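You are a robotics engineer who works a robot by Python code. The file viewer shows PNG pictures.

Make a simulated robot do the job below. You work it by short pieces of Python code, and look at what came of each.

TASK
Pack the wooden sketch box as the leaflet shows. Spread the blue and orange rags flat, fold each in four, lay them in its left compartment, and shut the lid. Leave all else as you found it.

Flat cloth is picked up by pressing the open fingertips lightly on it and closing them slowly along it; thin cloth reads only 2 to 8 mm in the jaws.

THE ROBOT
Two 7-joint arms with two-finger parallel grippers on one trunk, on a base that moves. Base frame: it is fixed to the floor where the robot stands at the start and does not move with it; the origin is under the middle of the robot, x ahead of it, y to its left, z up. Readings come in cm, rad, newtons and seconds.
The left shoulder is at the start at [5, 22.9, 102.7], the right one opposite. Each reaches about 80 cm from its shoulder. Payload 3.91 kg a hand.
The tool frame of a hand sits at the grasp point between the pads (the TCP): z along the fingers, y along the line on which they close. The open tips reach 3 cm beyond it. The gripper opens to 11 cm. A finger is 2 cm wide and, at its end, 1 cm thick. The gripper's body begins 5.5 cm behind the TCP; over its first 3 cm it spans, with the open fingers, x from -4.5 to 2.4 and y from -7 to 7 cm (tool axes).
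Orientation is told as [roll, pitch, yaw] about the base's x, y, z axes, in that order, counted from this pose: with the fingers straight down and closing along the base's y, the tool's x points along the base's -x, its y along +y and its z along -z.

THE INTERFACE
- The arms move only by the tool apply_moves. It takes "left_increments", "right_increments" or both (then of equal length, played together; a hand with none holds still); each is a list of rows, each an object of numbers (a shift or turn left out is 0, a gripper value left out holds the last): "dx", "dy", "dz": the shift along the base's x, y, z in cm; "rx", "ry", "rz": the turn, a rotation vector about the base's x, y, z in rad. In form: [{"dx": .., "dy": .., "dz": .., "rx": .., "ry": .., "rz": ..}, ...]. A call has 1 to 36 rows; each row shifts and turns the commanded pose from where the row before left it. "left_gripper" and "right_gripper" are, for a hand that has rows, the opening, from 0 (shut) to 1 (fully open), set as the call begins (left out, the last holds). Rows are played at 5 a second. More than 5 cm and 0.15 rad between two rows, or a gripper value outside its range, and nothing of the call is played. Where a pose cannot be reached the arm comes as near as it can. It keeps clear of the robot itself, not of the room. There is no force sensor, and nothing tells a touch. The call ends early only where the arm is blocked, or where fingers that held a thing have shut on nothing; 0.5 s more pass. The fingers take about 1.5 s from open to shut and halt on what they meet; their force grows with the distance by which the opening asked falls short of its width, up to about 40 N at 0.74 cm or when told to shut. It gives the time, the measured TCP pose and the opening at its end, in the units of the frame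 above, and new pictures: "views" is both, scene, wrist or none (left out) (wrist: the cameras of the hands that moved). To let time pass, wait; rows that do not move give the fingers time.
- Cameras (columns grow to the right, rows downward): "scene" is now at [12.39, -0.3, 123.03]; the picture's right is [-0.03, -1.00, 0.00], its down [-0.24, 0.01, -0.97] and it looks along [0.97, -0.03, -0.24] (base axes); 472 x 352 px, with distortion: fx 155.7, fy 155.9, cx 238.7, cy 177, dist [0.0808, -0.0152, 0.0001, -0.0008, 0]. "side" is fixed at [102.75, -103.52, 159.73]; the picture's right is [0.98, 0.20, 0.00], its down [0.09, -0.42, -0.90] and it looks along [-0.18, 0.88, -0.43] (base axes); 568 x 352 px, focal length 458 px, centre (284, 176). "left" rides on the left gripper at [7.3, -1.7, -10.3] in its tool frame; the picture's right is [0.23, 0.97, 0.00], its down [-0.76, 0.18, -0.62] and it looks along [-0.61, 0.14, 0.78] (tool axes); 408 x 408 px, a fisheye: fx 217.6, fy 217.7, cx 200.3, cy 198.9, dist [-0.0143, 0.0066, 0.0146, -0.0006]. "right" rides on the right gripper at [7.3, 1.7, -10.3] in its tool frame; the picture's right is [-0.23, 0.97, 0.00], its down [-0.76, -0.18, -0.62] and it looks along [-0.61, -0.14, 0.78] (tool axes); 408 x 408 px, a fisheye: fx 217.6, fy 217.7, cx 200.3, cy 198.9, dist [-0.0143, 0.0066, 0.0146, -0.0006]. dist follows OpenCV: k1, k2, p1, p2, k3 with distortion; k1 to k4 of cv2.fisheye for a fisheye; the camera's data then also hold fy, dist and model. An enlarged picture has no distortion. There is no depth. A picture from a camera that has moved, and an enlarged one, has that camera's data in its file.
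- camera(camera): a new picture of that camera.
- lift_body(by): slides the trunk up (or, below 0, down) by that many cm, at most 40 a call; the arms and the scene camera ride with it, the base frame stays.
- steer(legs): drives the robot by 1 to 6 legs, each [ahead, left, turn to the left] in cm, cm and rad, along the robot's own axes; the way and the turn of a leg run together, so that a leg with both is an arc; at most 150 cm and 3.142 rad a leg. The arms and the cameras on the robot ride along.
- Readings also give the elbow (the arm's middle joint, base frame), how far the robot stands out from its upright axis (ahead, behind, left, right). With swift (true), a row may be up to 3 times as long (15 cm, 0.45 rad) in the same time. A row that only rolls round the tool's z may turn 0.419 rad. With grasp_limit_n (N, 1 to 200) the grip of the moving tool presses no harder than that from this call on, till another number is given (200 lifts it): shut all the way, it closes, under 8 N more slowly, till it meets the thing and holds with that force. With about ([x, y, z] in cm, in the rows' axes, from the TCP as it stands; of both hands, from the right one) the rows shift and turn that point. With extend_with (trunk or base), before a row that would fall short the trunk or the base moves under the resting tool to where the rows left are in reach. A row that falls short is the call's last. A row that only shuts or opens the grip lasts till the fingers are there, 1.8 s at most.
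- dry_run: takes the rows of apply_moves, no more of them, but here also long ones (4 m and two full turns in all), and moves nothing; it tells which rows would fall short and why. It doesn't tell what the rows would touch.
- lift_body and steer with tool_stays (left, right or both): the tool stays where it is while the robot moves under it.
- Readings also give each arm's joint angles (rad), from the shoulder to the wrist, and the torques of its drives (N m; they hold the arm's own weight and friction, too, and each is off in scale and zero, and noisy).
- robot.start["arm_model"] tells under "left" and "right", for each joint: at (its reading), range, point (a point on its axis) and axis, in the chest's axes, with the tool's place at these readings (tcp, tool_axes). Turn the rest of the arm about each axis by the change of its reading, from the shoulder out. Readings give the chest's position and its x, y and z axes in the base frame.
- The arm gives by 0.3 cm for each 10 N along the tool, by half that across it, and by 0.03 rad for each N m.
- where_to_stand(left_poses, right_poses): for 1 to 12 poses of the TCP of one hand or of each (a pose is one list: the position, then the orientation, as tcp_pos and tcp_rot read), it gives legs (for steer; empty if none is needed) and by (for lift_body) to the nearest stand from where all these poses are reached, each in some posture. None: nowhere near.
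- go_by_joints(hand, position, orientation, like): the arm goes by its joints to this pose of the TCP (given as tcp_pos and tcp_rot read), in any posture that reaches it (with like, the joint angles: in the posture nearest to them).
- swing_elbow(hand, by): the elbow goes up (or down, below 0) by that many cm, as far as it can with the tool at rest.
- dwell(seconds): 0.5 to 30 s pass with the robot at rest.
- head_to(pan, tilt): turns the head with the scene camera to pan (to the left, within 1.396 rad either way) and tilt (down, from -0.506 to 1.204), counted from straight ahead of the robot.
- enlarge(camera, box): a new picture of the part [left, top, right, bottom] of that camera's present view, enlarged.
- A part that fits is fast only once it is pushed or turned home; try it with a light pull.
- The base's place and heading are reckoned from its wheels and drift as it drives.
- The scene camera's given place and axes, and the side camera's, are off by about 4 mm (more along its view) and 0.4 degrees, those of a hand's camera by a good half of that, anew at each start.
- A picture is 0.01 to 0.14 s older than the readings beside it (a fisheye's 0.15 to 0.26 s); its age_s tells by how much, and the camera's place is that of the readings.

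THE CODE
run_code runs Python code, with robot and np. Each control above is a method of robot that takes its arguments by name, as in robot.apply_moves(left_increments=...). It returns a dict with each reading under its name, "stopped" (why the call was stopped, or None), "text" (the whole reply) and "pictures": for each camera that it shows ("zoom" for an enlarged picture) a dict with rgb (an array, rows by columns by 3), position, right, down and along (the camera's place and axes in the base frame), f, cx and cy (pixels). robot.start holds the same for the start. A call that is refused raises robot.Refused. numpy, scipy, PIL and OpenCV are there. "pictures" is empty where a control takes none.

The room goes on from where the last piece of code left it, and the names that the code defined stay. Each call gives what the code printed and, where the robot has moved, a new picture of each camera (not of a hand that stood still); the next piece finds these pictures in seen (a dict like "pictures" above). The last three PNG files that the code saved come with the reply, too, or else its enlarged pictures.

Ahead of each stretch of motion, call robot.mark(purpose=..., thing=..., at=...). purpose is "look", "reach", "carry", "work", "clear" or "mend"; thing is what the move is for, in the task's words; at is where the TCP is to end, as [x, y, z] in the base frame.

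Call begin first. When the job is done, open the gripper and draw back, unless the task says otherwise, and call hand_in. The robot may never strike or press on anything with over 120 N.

Request:
begin()

```text
The code runs in /workdir/runs/start0.
time_s: 0.0
left_tcp_pos: [39.97, 12.09, 111.97]
left_tcp_rot: [-0.005, -0.005, 0.005]
left_grip_width: 11.0
left_joint angles: [2.527, 0.485, -1.962, 1.562, -0.756, 1.702, -2.171]
left_joint torques: [9.76, -0.92, 3.83, -4.7, -0.18, -0.08, 0.1]
left_elbow: [21.9, 35.69, 125.4]
right_tcp_pos: [30.44, -17.36, 117.77]
right_tcp_rot: [0.002, 0.005, 0.0]
right_grip_width: 11.0
right_joint angles: [2.786, 0.667, -1.958, 1.714, -0.597, 1.873, -2.131]
right_joint torques: [6.92, -2.63, 3.34, -4.32, -0.06, -0.04, 0.03]
right_elbow: [14.58, -40.59, 126.29]
trunk travel left (down, up): [-24.7, 25.6]
robot x, y, heading: [-0.18, 0.04, -0.003]
stands out: [45.0, 30.0, 43.0, 48.0]
chest position: [-0.02, 0.01, 102.69]
chest axes: [[1.0, 0.0, 0.0], [0.0, 1.0, 0.0], [0.0, 0.0, 1.0]]
head pan, tilt: [-0.031, 0.246]
at 0 s; pictures: scene, right, left, side
```

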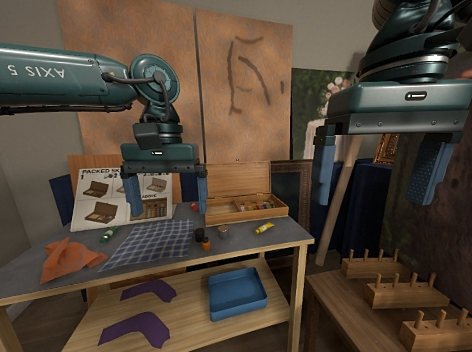

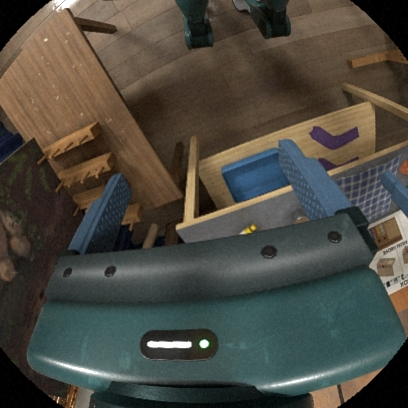

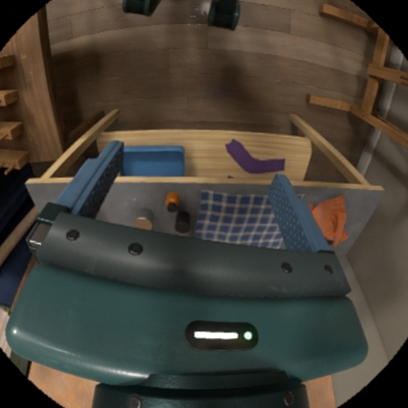

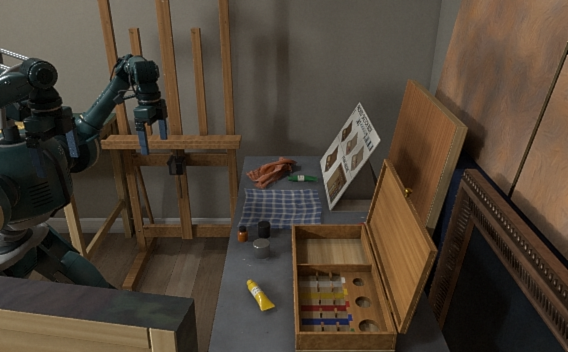

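```python
import json
print(robot.start.keys())
print({k:v for k,v in robot.start.items() if k not in('pictures','text','arm_model')})
r=robot.enlarge(camera="scene",box=[60,150,185,240])
r=robot.enlarge(camera="side",box=[305,95,395,215])
r=robot.enlarge(camera="side",box=[220,140,440,352])
```

```text
dict_keys(['stopped', 'text', 'time_s', 'left_tcp_pos', 'left_tcp_rot', 'left_grip_width', 'left_joint angles', 'left_joint torques', 'left_elbow', 'right_tcp_pos', 'right_tcp_rot', 'right_grip_width', 'right_joint angles', 'right_joint torques', 'right_elbow', 'trunk travel left (down, up)', 'robot x, y, heading', 'stands out', 'chest position', 'chest axes', 'head pan, tilt', 'pictures', 'arm_model'])
{'stopped': None, 'time_s': 0.0, 'left_tcp_pos': [39.97, 12.09, 111.97], 'left_tcp_rot': [-0.005, -0.005, 0.005], 'left_grip_width': 11.0, 'left_joint angles': [2.527, 0.485, -1.962, 1.562, -0.756, 1.702, -2.171], 'left_joint torques': [9.76, -0.92, 3.83, -4.7, -0.18, -0.08, 0.1], 'left_elbow': [21.9, 35.69, 125.4], 'right_tcp_pos': [30.44, -17.36, 117.77], 'right_tcp_rot': [0.002, 0.005, 0.0], 'right_grip_width': 11.0, 'right_joint angles': [2.786, 0.667, -1.958, 1.714, -0.597, 1.873, -2.131], 'right_joint torques': [6.92, -2.63, 3.34, -4.32, -0.06, -0.04, 0.03], 'right_elbow': [14.58, -40.59, 126.29], 'trunk travel left (down, up)': [-24.7, 25.6], 'robot x, y, heading': [-0.18, 0.04, -0.003], 'stands out': [45.0, 30.0, 43.0, 48.0], 'chest position': [-0.02, 0.01, 102.69], 'chest axes': [[1.0, 0.0, 0.0], [0.0, 1.0, 0.0], [0.0, 0.0, 1.0]], 'head pan, tilt': [-0.031, 0.246]}
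at 0 s; pictures: 002_zoom.png, 003_zoom.png, 004_zoom.png
```

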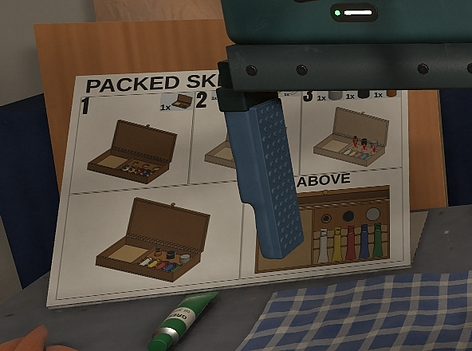

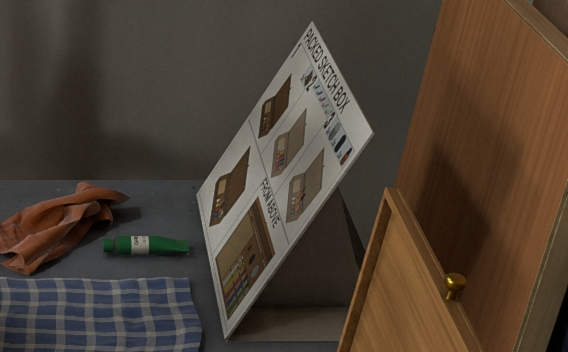

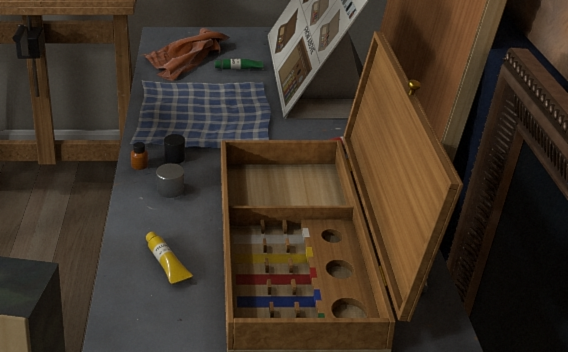

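```python
r=robot.enlarge(camera="scene",box=[125,185,180,226])
r=robot.enlarge(camera="scene",box=[75,163,175,226])
r=robot.enlarge(camera="scene",box=[190,180,300,262])
print({k:v for k,v in r['pictures']['zoom'].items() if k!='rgb'})
```

```text
{'position': array([ 12.39,  -0.3 , 123.03]), 'right': array([-0.031 , -0.9995,  0.    ]), 'down': array([-0.2441,  0.0076, -0.9697]), 'along': array([ 0.9693, -0.03  , -0.2442]), 'f': 674.8, 'cx': 209.2, 'cy': -11.0, 'age_s': 0.133}
at 0 s; pictures: 005_zoom.png, 006_zoom.png, 007_zoom.png
```

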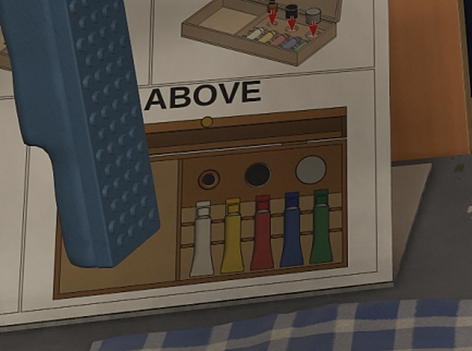

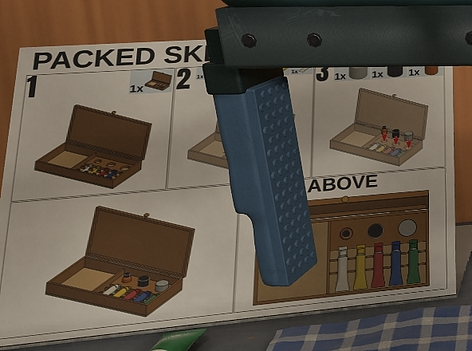

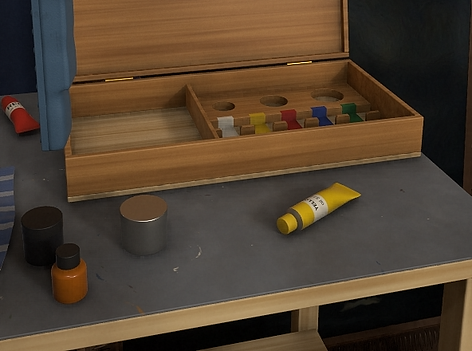

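```python
r=robot.enlarge(camera="side",box=[285,255,400,345])
r=robot.enlarge(camera="side",box=[230,150,330,235])
r=robot.enlarge(camera="scene",box=[30,215,200,300])
print(json.dumps(robot.start['arm_model']))
```

```text
{"left": {"at": [2.52671, 0.48468, -1.96158, 1.56277, -0.75538, 1.70135, -2.17171], "range": [[-1.15192, 2.96706], [-0.40143, 2.56563], [-2.56563, 2.56563], [0.03491, 2.51327], [-2.86234, 2.86234], [-2.00713, 2.00713], [-3.00197, 3.00197]], "point": [[5.0, 16.46, 0.0], [5.0, 22.9, 0.0], [9.75, 27.23, 6.72], [21.94, 35.71, 22.67], [28.37, 28.84, 25.44], [39.87, 12.22, 28.25], [39.9, 12.19, 22.75]], "axis": [[0.0, -1.0, 0.0], [-0.8169, 0.0, 0.5768], [-0.5104, -0.466, -0.7228], [0.6529, 0.3371, -0.6783], [-0.5638, 0.8143, -0.138], [0.8221, 0.5693, 0.001], [-0.0053, 0.006, 1.0]], "slides": [false, false, false, false, false, false, false], "tcp": [39.97, 12.11, 9.25], "tool_axes": [[-1.0, -0.0048, -0.0053], [-0.0048, 1.0, -0.006], [0.0053, -0.006, -1.0]]}, "right": {"at": [2.78624, 0.66741, -1.95861, 1.71479, -0.59743, 1.87274, -2.13192], "range": [[-1.15192, 2.96706], [-0.40143, 2.56563], [-2.56563, 2.56563], [0.03491, 2.51327], [-2.86234, 2.86234], [-2.00713, 2.00713], [-3.00197, 3.00197]], "point": [[5.0, -16.46, 0.0], [5.0, -22.9, 0.0], [7.54, -28.66, 6.85], [14.58, -40.64, 23.64], [20.16, -33.89, 28.05], [30.55, -17.4, 34.09], [30.52, -17.4, 28.59]], "axis": [[0.0, -1.0, 0.0], [0.9375, 0.0, -0.3479], [0.2732, -0.619, 0.7363], [-0.7864, 0.2971, 0.5415], [0.509, 0.8083, 0.2958], [-0.847, 0.5316, 0.005], [-0.0051, 0.0013, -1.0]], "slides": [false, false, false, false, false, false, false], "tcp": [30.45, -17.38, 15.09], "tool_axes": [[-1.0, -0.0006, 0.0051], [-0.0006, 1.0, 0.0013], [-0.0051, 0.0013, -1.0]]}}
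at 0 s; pictures: 008_zoom.png, 009_zoom.png, 010_zoom.png
```

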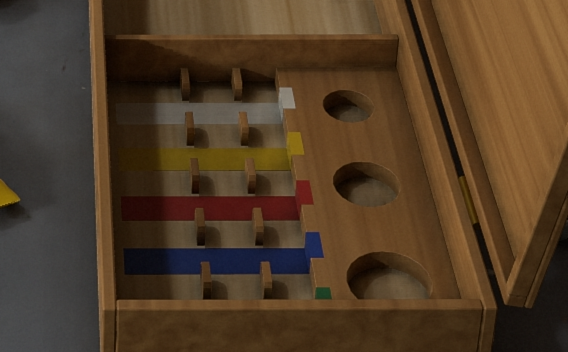

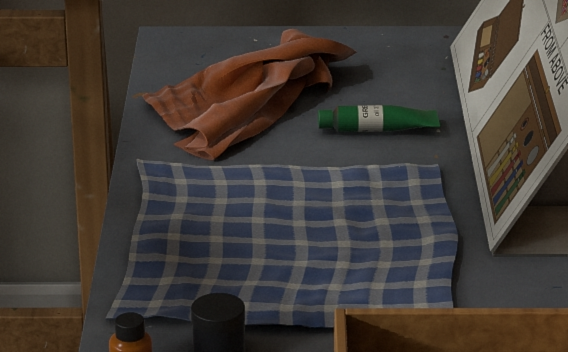

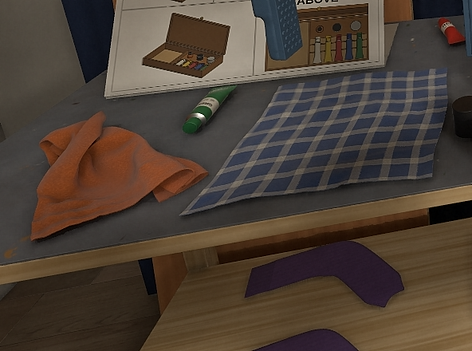

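```python
r=robot.enlarge(camera="scene",box=[160,190,220,235])
r=robot.enlarge(camera="scene",box=[180,250,300,340])
r=robot.enlarge(camera="side",box=[340,95,385,160])
```

```text
at 0 s; pictures: 011_zoom.png, 012_zoom.png, 013_zoom.png
```

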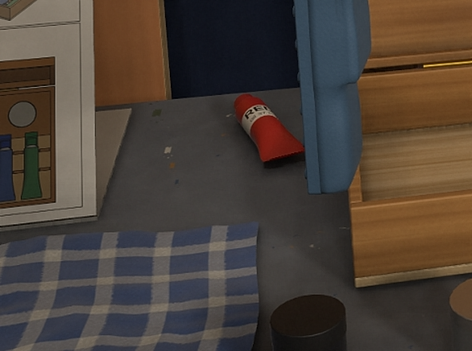

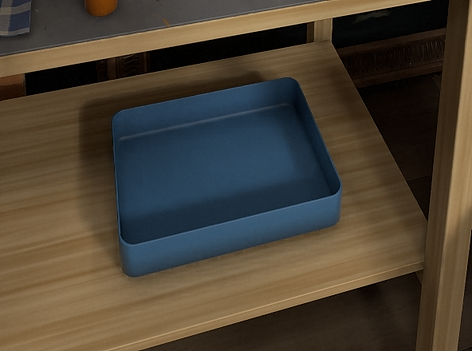

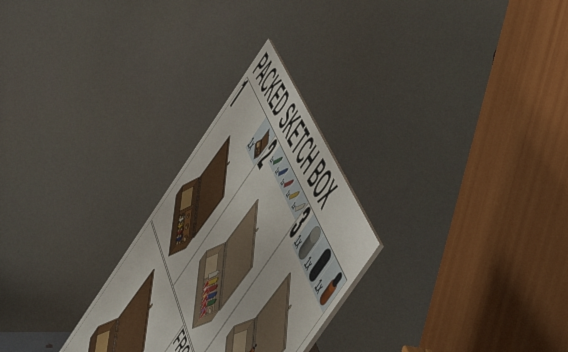

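```python
r=robot.enlarge(camera="left",box=[80,120,260,260])
r=robot.enlarge(camera="right",box=[170,100,408,300])
r=robot.enlarge(camera="side",box=[310,180,400,250])
```

```text
at 0 s; pictures: 014_zoom.png, 015_zoom.png, 016_zoom.png
```

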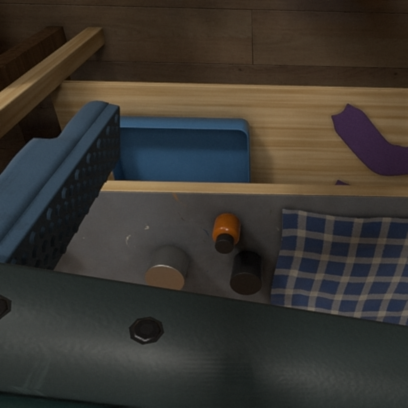

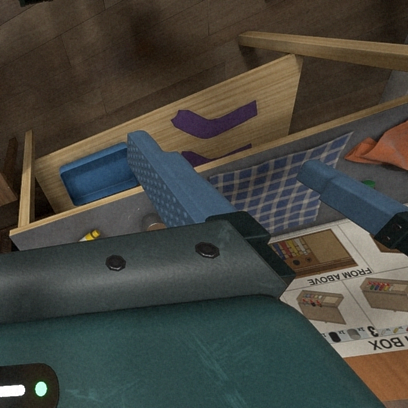

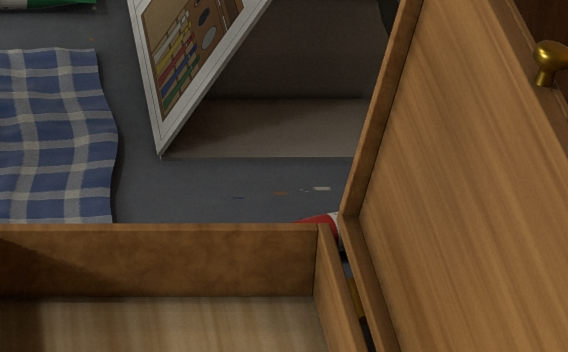

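```python
import cv2
from PIL import Image, ImageDraw
for k,p in robot.start['pictures'].items(): print(k,{a:b for a,b in p.items() if a!='rgb'})
def ray(p,u,v):
    f=p['f']; fy=p.get('fy',f)
    d=p.get('dist',None)
    if d is not None and np.any(d):
        K=np.array([[f,0,p['cx']],[0,fy,p['cy']],[0,0,1.]])
        pt=np.array([[[u,v]]],float)
        if len(d)==4: x,y=cv2.fisheye.undistortPoints(pt,K,np.array(d,float))[0,0]
        else: x,y=cv2.undistortPoints(pt,K,np.array(d,float))[0,0]
    else: x,y=(u-p['cx'])/f,(v-p['cy'])/fy
    r=np.array(p['along'])+x*np.array(p['right'])+y*np.array(p['down'])
    return np.array(p['position'],float),r/np.linalg.norm(r)
def onz(p,u,v,z):
    o,r=ray(p,u,v); return o+r*(z-o[2])/r[2]
def tri(*obs):
    A=np.zeros((3,3));b=np.zeros(3);R=[]
    for p,u,v in obs:
        o,r=ray(p,u,v);M=np.eye(3)-np.outer(r,r);A+=M;b+=M@o;R.append((o,M))
    X=np.linalg.solve(A,b)
    return X.round(2),[round(float(np.linalg.norm(M@(X-o))),2) for o,M in R]
def proj(p,X):
    X=np.atleast_2d(np.array(X,float))-np.array(p['position'])
    c=np.stack([X@np.array(p['right']),X@np.array(p['down']),X@np.array(p['along'])],1)
    f=p['f']; fy=p.get('fy',f); d=p.get('dist',None)
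    K=np.array([[f,0,p['cx']],[0,fy,p['cy']],[0,0,1.]])
    if d is not None and np.any(d):
        if len(d)==4: return cv2.fisheye.projectPoints(c[None].copy(),np.zeros(3),np.zeros(3),K,np.array(d,float))[0].reshape(-1,2)
        return cv2.projectPoints(c,np.zeros(3),np.zeros(3),K,np.array(d,float))[0].reshape(-1,2)
    return np.stack([f*c[:,0]/c[:,2]+p['cx'],fy*c[:,1]/c[:,2]+p['cy']],1)
def zoom(cam,box):
    return robot.enlarge(camera=cam,box=list(box))['pictures']['zoom']
def save(p,name,scale=2,grid=50,pts=None):
    im=Image.fromarray(p['rgb']).resize((int(p['rgb'].shape[1]*scale),int(p['rgb'].shape[0]*scale)),Image.BICUBIC)
    d=ImageDraw.Draw(im)
    if grid:
        for x in range(0,p['rgb'].shape[1],grid):
            d.line([((x+.5)*scale,0),((x+.5)*scale,8)],fill=(0,255,0)); d.text((x*scale+2,8),str(x),fill=(0,255,0))
        for y in range(0,p['rgb'].shape[0],grid):
            d.line([(0,(y+.5)*scale),(8,(y+.5)*scale)],fill=(0,255,0)); d.text((10,y*scale),str(y),fill=(0,255,0))
    if pts is not None:
        for u,v in proj(p,pts):
            u=(u+.5)*scale;v=(v+.5)*scale
            d.line([(u-4,v),(u+4,v)],fill=(255,0,255)); d.line([(u,v-4),(u,v+4)],fill=(255,0,255))
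    im.save(name)
A=zoom('scene',[190,155,300,262]); B=zoom('side',[225,150,445,352]); 
save(A,'a.png');save(B,'b.png')
print(A['rgb'].shape,B['rgb'].shape)
```

```text
scene {'position': array([ 12.39,  -0.3 , 123.03]), 'right': array([-0.031 , -0.9995,  0.    ]), 'down': array([-0.2441,  0.0076, -0.9697]), 'along': array([ 0.9693, -0.03  , -0.2442]), 'f': 155.7, 'cx': 238.7, 'cy': 177.0, 'fy': 155.9, 'dist': array([ 0.0808, -0.0152,  0.0001, -0.0008,  0.    ]), 'model': 'radial', 'age_s': 0.133}
right {'position': array([ 23.13, -15.67, 128.04]), 'right': array([2.279e-01, 9.737e-01, 1.000e-04]), 'down': array([ 0.7644, -0.179 ,  0.6194]), 'along': array([ 0.6031, -0.141 , -0.7851]), 'f': 217.6, 'cx': 200.3, 'cy': 198.9, 'fy': 217.7, 'dist': array([-0.0143,  0.0066,  0.0146, -0.0006]), 'model': 'fisheye', 'age_s': 0.253}
left {'position': array([ 32.64,  10.47, 122.18]), 'right': array([-0.2306,  0.973 , -0.0072]), 'down': array([0.7575, 0.1841, 0.6263]), 'along': array([ 0.6108,  0.139 , -0.7796]), 'f': 217.6, 'cx': 200.3, 'cy': 198.9, 'fy': 217.7, 'dist': array([-0.0143,  0.0066,  0.0146, -0.0006]), 'model': 'fisheye', 'age_s': 0.241}
side {'position': array([ 102.75, -103.52,  159.73]), 'right': array([0.9795, 0.2015, 0.    ]), 'down': array([ 0.0872, -0.424 , -0.9015]), 'along': array([-0.1817,  0.883 , -0.4329]), 'f': 458.2, 'cx': 284.0, 'cy': 176.0, 'age_s': 0.113}
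(351, 472, 3) (352, 568, 3)
at 0 s; pictures: a.png, b.png
```

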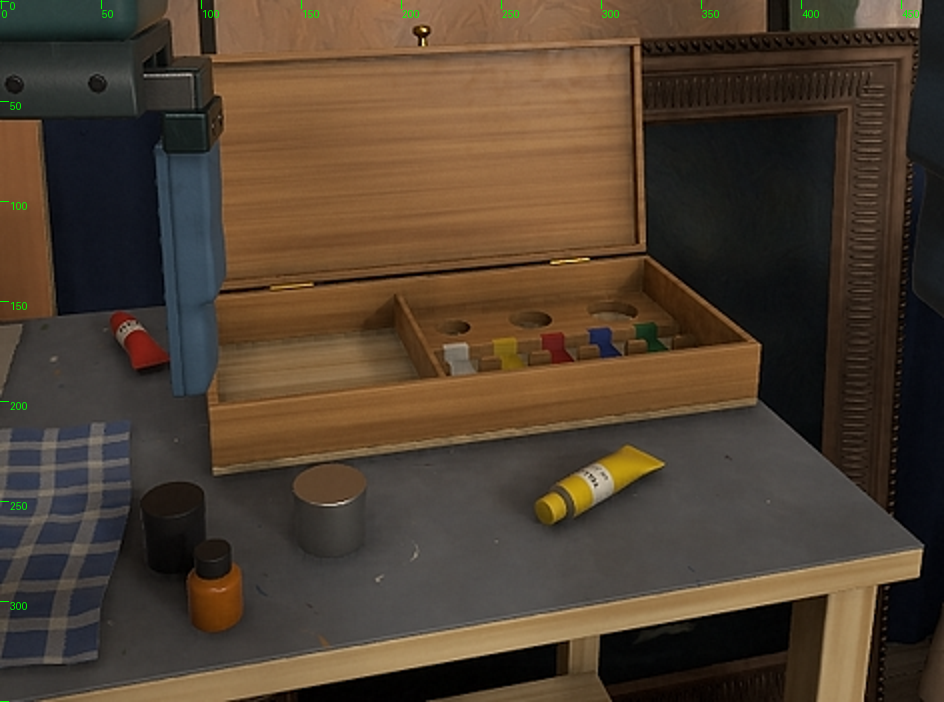

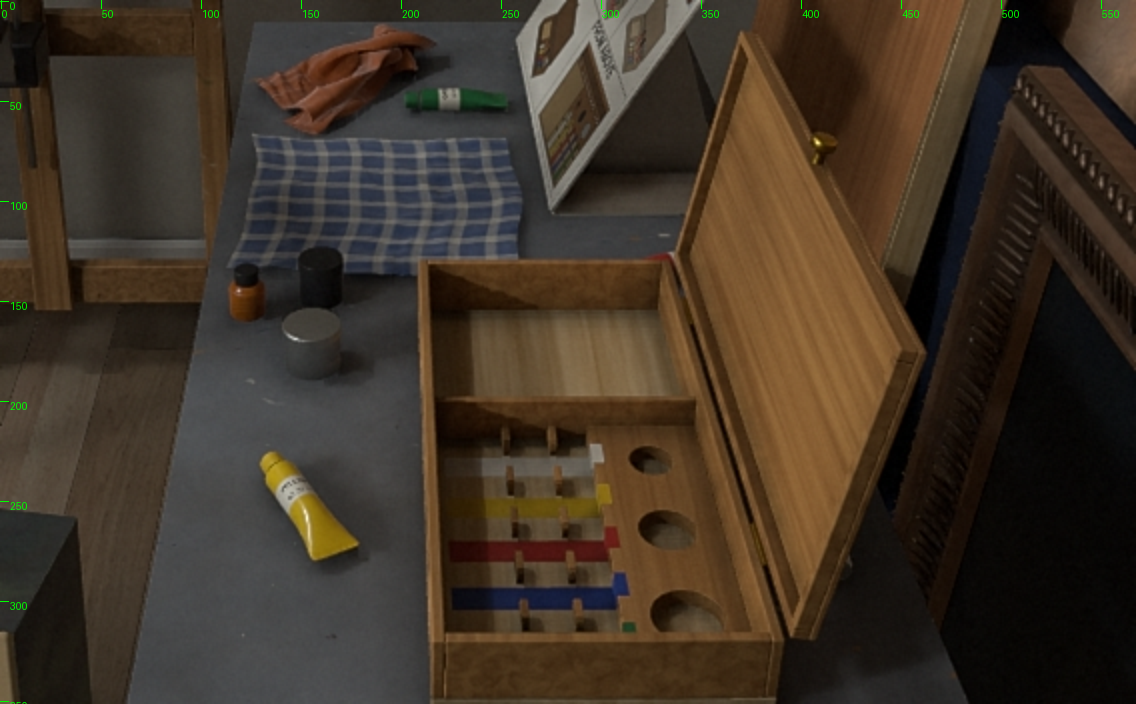

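```python
def h(p,u,v): return (p,u/2-.25,v/2-.25)
P={}
P['fr_top']=tri(h(A,760,343),h(B,430,641))
P['fl_top']=tri(h(A,209,406),h(B,418,260))
P['br_top']=tri(h(A,649,255),h(B,783,641))
P['fr_bot']=tri(h(A,757,405),h(B,431,703))
P['knob']=tri(h(A,421,32),h(B,823,143))
P['lid_tr']=tri(h(A,640,43),h(B,900,359))
P['silver']=tri(h(A,330,482),h(B,312,324))
P['black']=tri(h(A,172,497),h(B,320,262))
P['orange']=tri(h(A,213,549),h(B,246,271))
P['h1']=tri(h(A,453,326),h(B,650,459))
P['h2']=tri(h(A,530,319),h(B,667,529))
P['h3']=tri(h(A,613,311),h(B,686,613))
P['ycap']=tri(h(A,546,511),h(B,268,459))
P['yt1']=tri(h(A,627,446),h(B,358,541))
P['yt2']=tri(h(A,665,464),h(B,315,559))
P['divf']=tri(h(A,442,377),h(B,436,400))
P['divb']=tri(h(A,398,295),h(B,694,400))
P['ragfr']=tri(h(A,97,658),h(B,228,266))
P['ragbr']=tri(h(A,130,421),h(B,518,262))
for k,v in P.items(): print(k,v)
Z=zoom('side',[395,290,450,335]); save(Z,'a.png',1.5)
Z2=zoom('scene',[0,140,340,352]); save(Z2,'b.png',2)
```

```text
fr_top (array([ 90.29, -29.94,  86.38]), [0.3, 0.3])
fl_top (array([81.14, 13.55, 86.41]), [0.14, 0.14])
br_top (array([111.62, -25.67,  86.37]), [0.17, 0.17])
fr_bot (array([ 90.29, -29.95,  80.94]), [0.1, 0.1])
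knob (array([112.2 ,  -2.45, 109.24]), [0.07, 0.07])
lid_tr (array([115.86, -24.67, 107.41]), [0.21, 0.21])
silver (array([73.87,  4.45, 84.68]), [0.06, 0.06])
black (array([72.17, 14.38, 84.68]), [0.24, 0.24])
orange (array([66.33, 10.81, 85.05]), [0.1, 0.1])
h1 (array([102.5 ,  -5.22,  82.92]), [0.14, 0.14])
h2 (array([104.13, -12.66,  82.81]), [0.15, 0.15])
h3 (array([105.73, -20.88,  82.91]), [0.07, 0.07])
ycap (array([ 74.06, -10.03,  82.05]), [0.11, 0.11])
yt1 (array([ 82.67, -17.34,  81.84]), [0.05, 0.05])
yt2 (array([ 80.13, -19.63,  81.78]), [0.09, 0.09])
divf (array([86.14, -3.84, 85.46]), [0.67, 0.67])
divb (array([ 1.0539e+02, -6.0000e-02,  8.4960e+01]), [0.08, 0.08])
ragfr (array([62.53, 16.95, 81.11]), [0.12, 0.12])
ragbr (array([88.79, 21.71, 81.63]), [0.39, 0.39])
at 0 s; pictures: a.png, b.png
```

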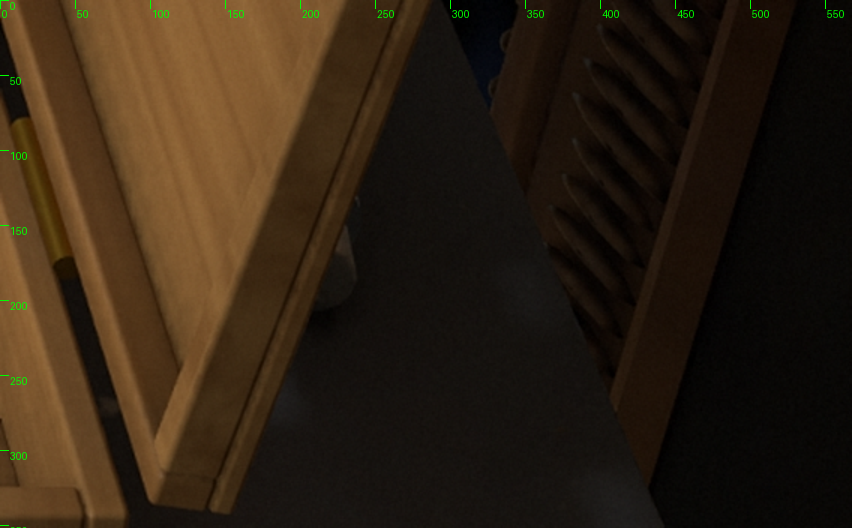

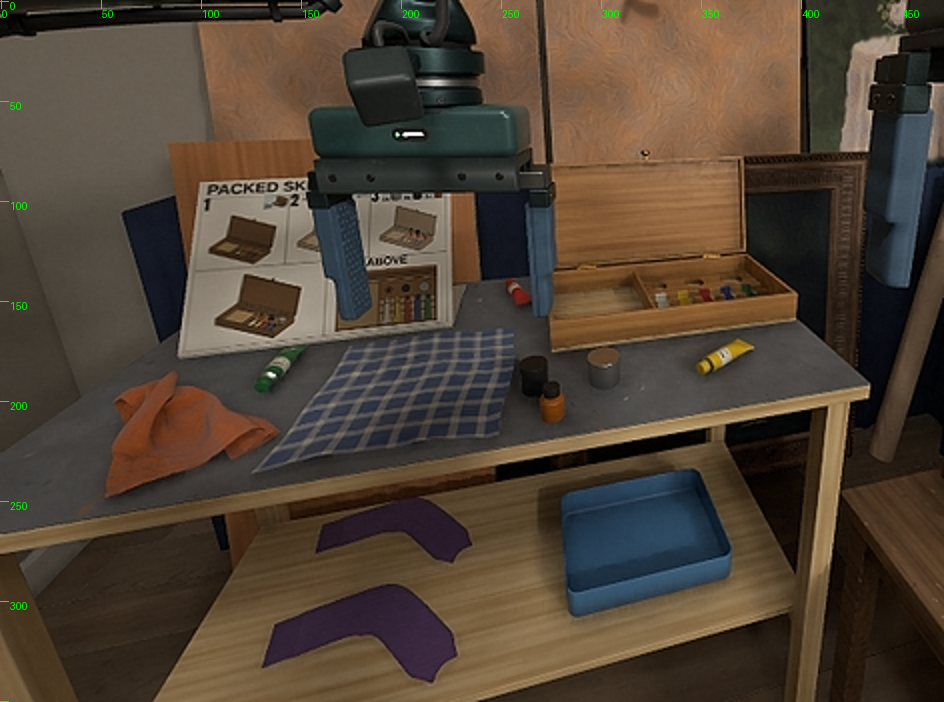

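```python
TZ=80.9
U=np.array([np.cos(.2075),np.sin(.2075),0]);V=np.array([-U[1],U[0],0])
def uv(X): X=np.array(X); return np.array([X@U,X@V,X[2]]).round(2)
def xyz(u,v,z): return u*U+v*V+np.array([0,0,z])
for k,v in P.items(): print(k,uv(v[0]))
for n,o in dict(fr=h(A,922,548),f=h(A,0,699),r=h(A,758,403),b=h(A,100,314),b1=h(B,880,492),b2=h(B,968,700),f1=h(B,127,700),fl=h(B,253,22),l=h(B,530,23),leafR=h(B,552,212),leafL=h(B,517,45),red1=h(A,122,318),red2=h(A,150,368),g1=h(B,405,102),g2=h(B,508,102)).items(): print(n,uv(onz(*o,TZ)))
print('white',uv(onz(Z,220,190,TZ+1)))
def bright(p,g=0.55):
    q=dict(p); q['rgb']=(255*(p['rgb']/255.)**g).astype(np.uint8); return q
Z=zoom('side',[350,215,400,265]); save(bright(Z),'a.png',1.5)
Z=zoom('side',[365,260,425,330]); save(bright(Z),'b.png',1.5)
Z=zoom('side',[0,40,260,300]); save(bright(Z),'c.png',1.5)
```

```text
fr_top [ 82.19 -47.9   86.38]
fl_top [82.19 -3.46 86.41]
br_top [103.94 -48.11  86.37]
fr_bot [ 82.18 -47.91  80.94]
knob [109.29 -25.51 109.24]
lid_tr [108.29 -48.01 107.41]
silver [ 73.2  -10.86  84.68]
black [73.58 -0.8  84.68]
orange [67.13 -3.09 85.05]
h1 [ 99.23 -26.22  82.92]
h2 [ 99.29 -33.84  82.81]
h3 [ 99.16 -42.21  82.91]
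ycap [ 70.41 -25.07  82.05]
yt1 [ 77.32 -34.    81.84]
yt2 [ 74.37 -35.72  81.78]
divf [ 83.5  -21.5   85.46]
divb [103.12 -21.77  84.96]
ragfr [64.68  3.7  81.11]
ragbr [91.36  2.95 81.63]
fr [ 62.46 -48.19  80.9 ]
f [62.83  8.49 80.9 ]
r [ 82.7  -48.23  80.9 ]
b [115.23   6.58  80.9 ]
b1 [116.29 -27.83  80.9 ]
b2 [116.25 -47.89  80.9 ]
f1 [ 62.8  -47.64  80.9 ]
fl [62.8  61.78 80.9 ]
l [97.49 61.3  80.9 ]
leafR [95.73 14.11 80.9 ]
leafL [95.35 54.54 80.9 ]
red1 [113.66   4.37  80.9 ]
red2 [101.49   1.43  80.9 ]
g1 [81.56 38.85 80.9 ]
g2 [93.14 38.8  80.9 ]
white [111.01 -37.51  81.9 ]
at 0 s; pictures: a.png, b.png, c.png
```

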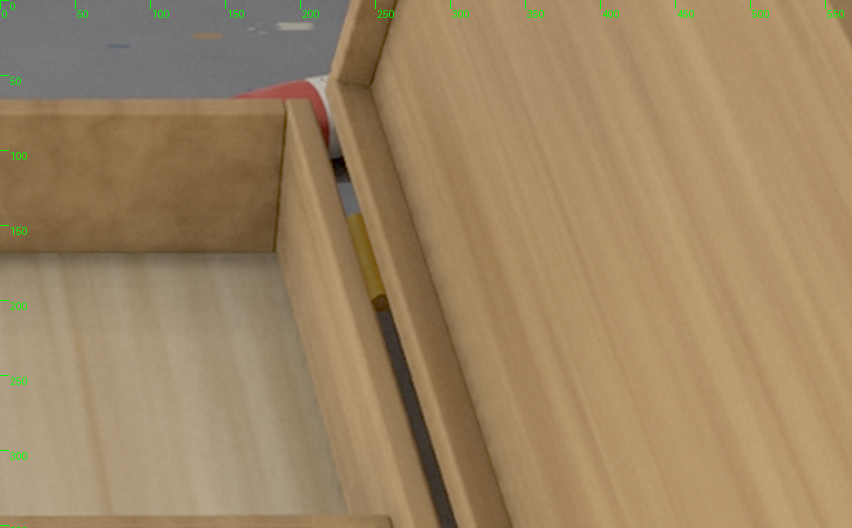

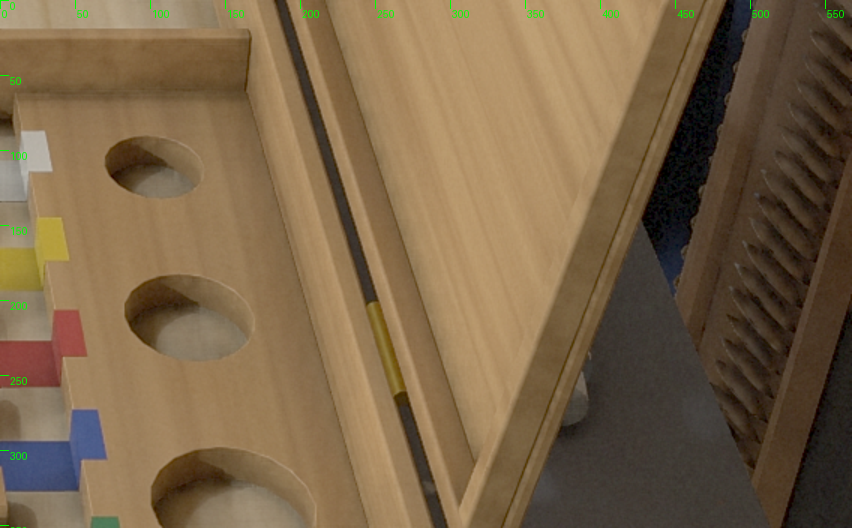

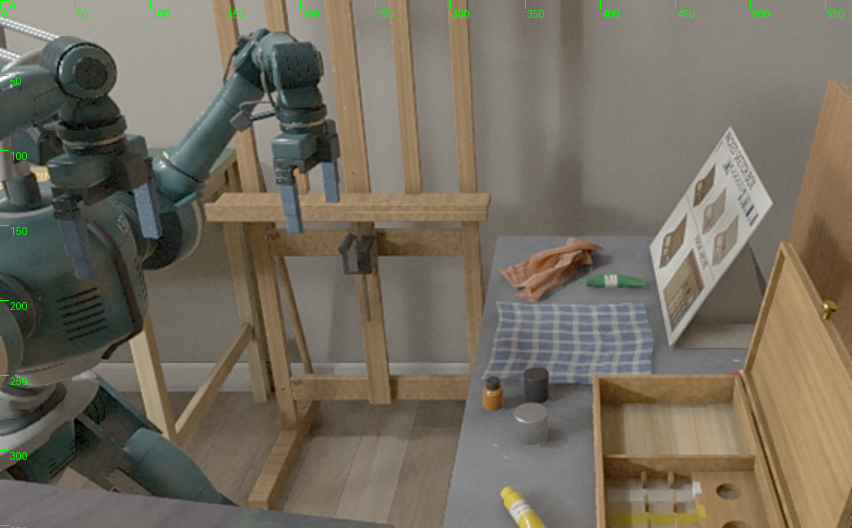

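```python
S0=robot.start['pictures']
L=zoom('left',[90,0,290,110]); save(bright(L),'a.png',2)
R=zoom('right',[130,0,330,120]); save(bright(R),'b.png',2)
C=zoom('scene',[230,100,472,352]); save(bright(C),'c.png',2)
for n,(p,u,v) in dict(w1=(S0['left'],140,12),w2=(S0['left'],224,27),w3=(S0['right'],199,46),w4=(S0['right'],276,36)).items():
    print(n,[onz(p,u,v,z).round(1) for z in (0,10,20,30)])
print(tri((S0['left'],140,12),(S0['right'],199,46)),tri((S0['left'],224,27),(S0['right'],276,36)))
print('shelf', tri((S0['left'],97,134),(S0['right'],200,163)))
print(robot.where_to_stand(right_poses=[list(xyz(111,-33,82.5))+[0,-0.7,0.2]]))
```

```text
w1 [array([ 15.8, -26.3,  -0. ]), array([ 17.1, -23.3,  10. ]), array([ 18.5, -20.3,  20. ]), array([ 19.9, -17.3,  30. ])]
w2 [array([16. , 18.1,  0. ]), array([17.4, 17.4, 10. ]), array([18.7, 16.8, 20. ]), array([20.1, 16.2, 30. ])]
w3 [array([ 18.4, -15.3,   0. ]), array([ 18.7, -15.3,  10. ]), array([ 19.1, -15.3,  20. ]), array([ 19.5, -15.4,  30. ])]
w4 [array([18.9, 28.5,  0. ]), array([19.3, 25.1, 10. ]), array([19.6, 21.6, 20. ]), array([19.9, 18.2, 30. ])]
(array([ 20.15, -15.53,  35.28]), [0.51, 0.51]) (array([20.49, 15.98, 35.84]), [0.42, 0.42])
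shelf (array([ 73.02, -27.4 ,  36.97]), [1.01, 1.01])
{'stopped': None, 'text': 'legs: [[37.5, 0.0, 0.0], [0.0, 0.0, 0.524]]\nby: 0.0', 'legs': [[37.5, 0.0, 0.0], [0.0, 0.0, 0.524]], 'by': 0.0, 'pictures': {}}
at 0 s; pictures: scene, side, a.png, b.png, c.png
```

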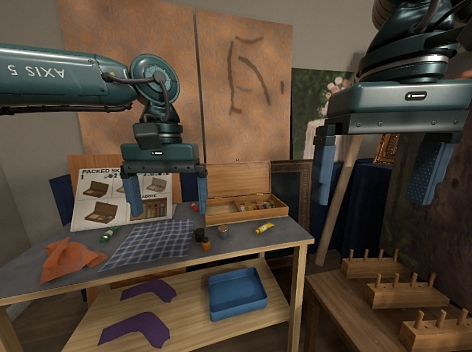

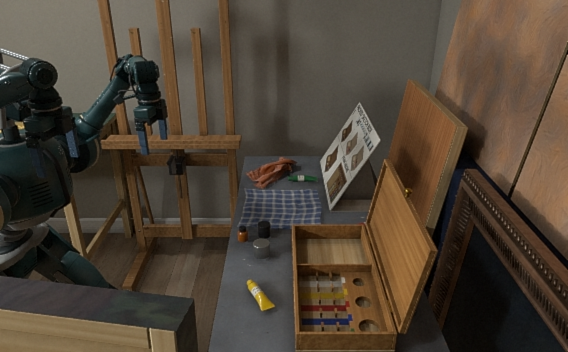

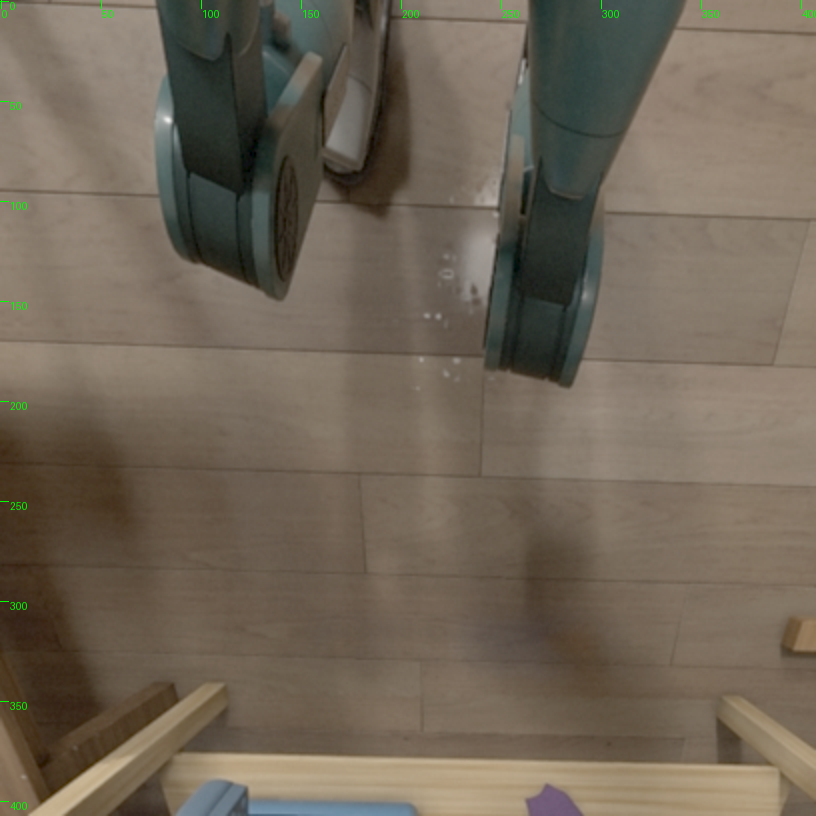

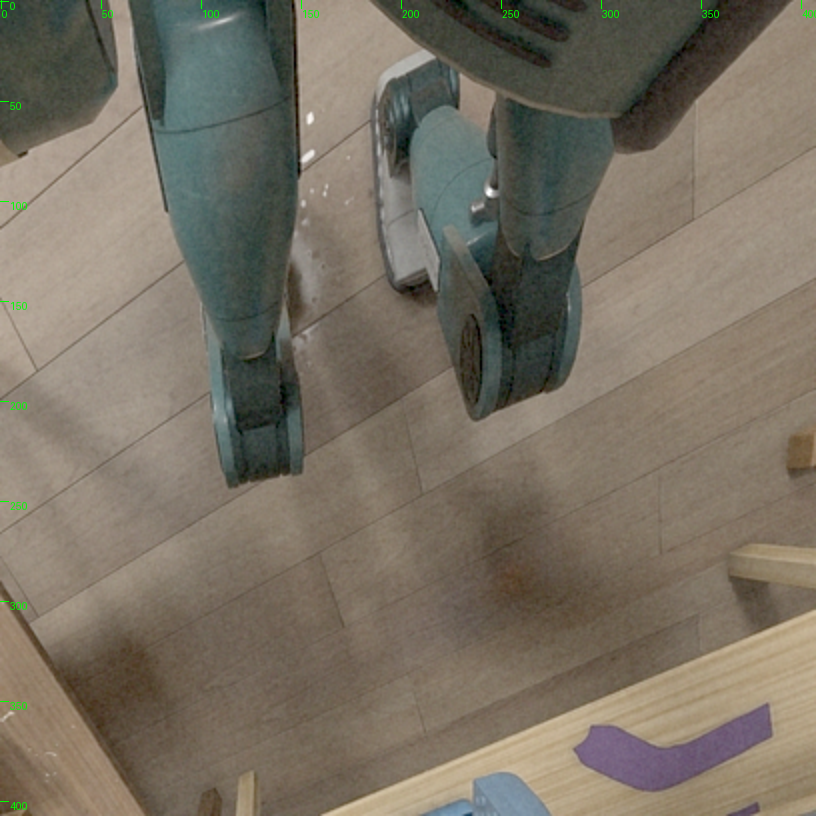

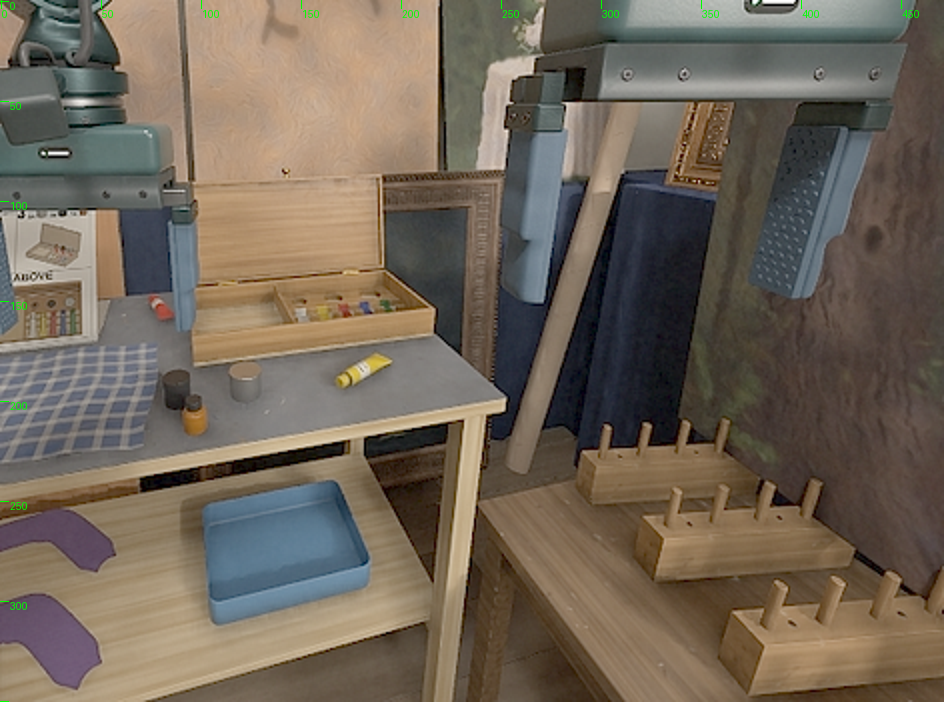

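```python
from scipy.spatial.transform import Rotation as Rot
from scipy.optimize import least_squares
X,e=tri(h(C,478,505),(S0['right'],184,197)); print('bench corner',X,e,uv(X))
bz=X[2]
for n,o in dict(c=h(C,660,700),e2=(S0['right'],43,12),e3=(S0['right'],110,100),far=h(C,578,480)).items(): print(n,onz(*o,bz).round(1),uv(onz(*o,bz)))
# frame behind the table
D=zoom('side',[400,100,568,352]); save(bright(D),'a.png',2)
E=zoom('scene',[225,120,345,280]); save(bright(E),'b.png',2)
AM=robot.start['arm_model']
def fk(hand,q):
    m=AM[hand]; Rm=np.eye(3); t=np.zeros(3); pts=[]
    for i in range(7):
        p=np.array(m['point'][i]); a=np.array(m['axis'][i]); a=a/np.linalg.norm(a)
        pts.append(Rm@p+t)
        Ri=Rot.from_rotvec(a*(q[i]-m['at'][i])).as_matrix()
        t=Rm@(p-Ri@p)+t; Rm=Rm@Ri
    return Rm@np.array(m['tcp'])+t, Rm@np.array(m['tool_axes']).T, np.array(pts)
R0=np.diag([-1.,1,-1])
def rpy2R(r): return Rot.from_euler('xyz',r).as_matrix()@R0
def R2rpy(Rm): return Rot.from_matrix(Rm@R0.T).as_euler('xyz')
print(fk('left',AM['left']['at'])[1], rpy2R(robot.start['left_tcp_rot']))
print(fk('left',[0,0,0,0,0,0,0]))
```

```text
bench corner [ 75.81 -34.81  56.43] [0.21, 0.21] [ 67.01 -49.68  56.43]
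c [ 48.9 -44.3  56.4] [ 38.76 -53.42  56.43]
e2 [-12.  -61.9  56.4] [-24.49 -58.06  56.43]
e3 [ 29.1 -48.8  56.4] [ 18.46 -53.76  56.43]
far [ 80.8 -55.5  56.4] [ 67.69 -70.93  56.43]
[[-1.     -0.0048  0.0053]
 [-0.0048  1.     -0.006 ]
 [-0.0053 -0.006  -1.    ]] [[-0.999975   -0.00497492  0.00502485]
 [-0.00499992  0.99997513 -0.00497492]
 [-0.00499998 -0.00499992 -0.999975  ]]
(array([  4.99316672,  22.90973645, -80.00733908]), array([[-1.00002556e+00,  2.87351994e-05, -3.07182150e-05],
       [ 6.05336606e-05,  1.00002949e+00,  2.27211179e-04],
       [ 1.93269233e-06,  2.52648907e-04, -1.00003202e+00]]), array([[  5.        ,  16.46      ,   0.        ],
       [  5.        ,  22.9       ,   0.        ],
       [  4.9966128 ,  22.89706378,  -9.29891283],
       [  6.9917312 ,  22.90074889, -30.99979966],
       [  4.98671661,  22.89857449, -40.60160219],
       [  4.99331329,  22.90681892, -61.00675812],
       [  4.99512652,  22.90566165, -66.50692133]]))
at 0 s; pictures: a.png, b.png
```

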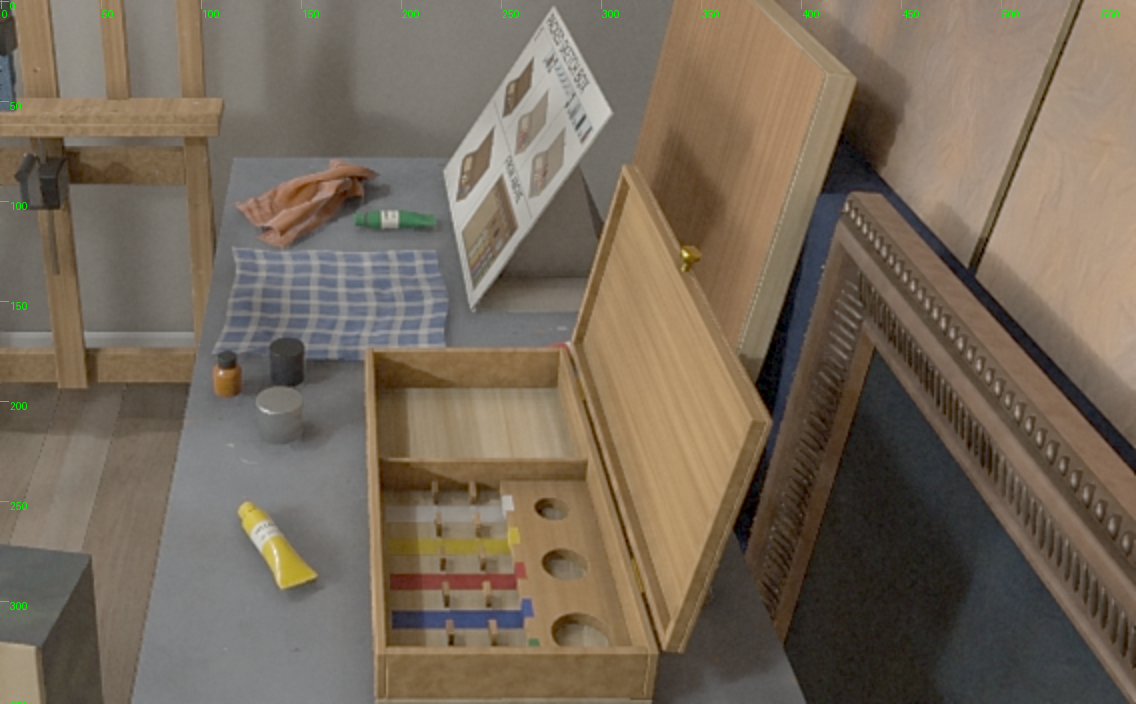

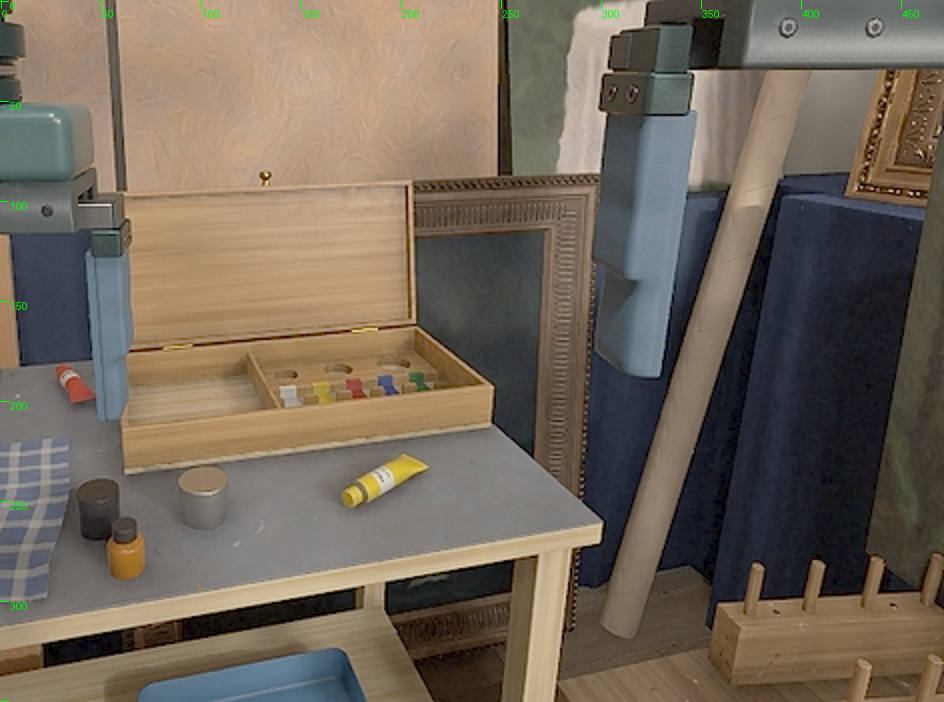

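```python
D=zoom('side',[0,60,200,300]); 
pts=[[x,0,z] for x in (0,10,20) for z in (50,60,70,80,90,100,110)]
save(bright(D),'a.png',2,pts=pts)
print(proj(D,pts).round(0)*2)
print('shelf', tri((S0['left'],97,134),(S0['right'],200,163)))
F=zoom('scene',[40,240,320,352]); save(bright(F),'b.png',2)
G=zoom('left',[60,90,400,260]); save(bright(G),'c.png',2)
```

```text
[[152. 734.]
 [134. 666.]
 [112. 594.]
 [ 92. 518.]
 [ 68. 436.]
 [ 44. 350.]
 [ 18. 258.]
 [230. 746.]
 [212. 676.]
 [194. 604.]
 [174. 528.]
 [154. 446.]
 [132. 358.]
 [108. 266.]
 [308. 758.]
 [292. 688.]
 [276. 616.]
 [260. 538.]
 [240. 456.]
 [222. 368.]
 [200. 274.]]
shelf (array([ 73.02, -27.4 ,  36.97]), [1.01, 1.01])
at 0 s; pictures: a.png, b.png, c.png
```

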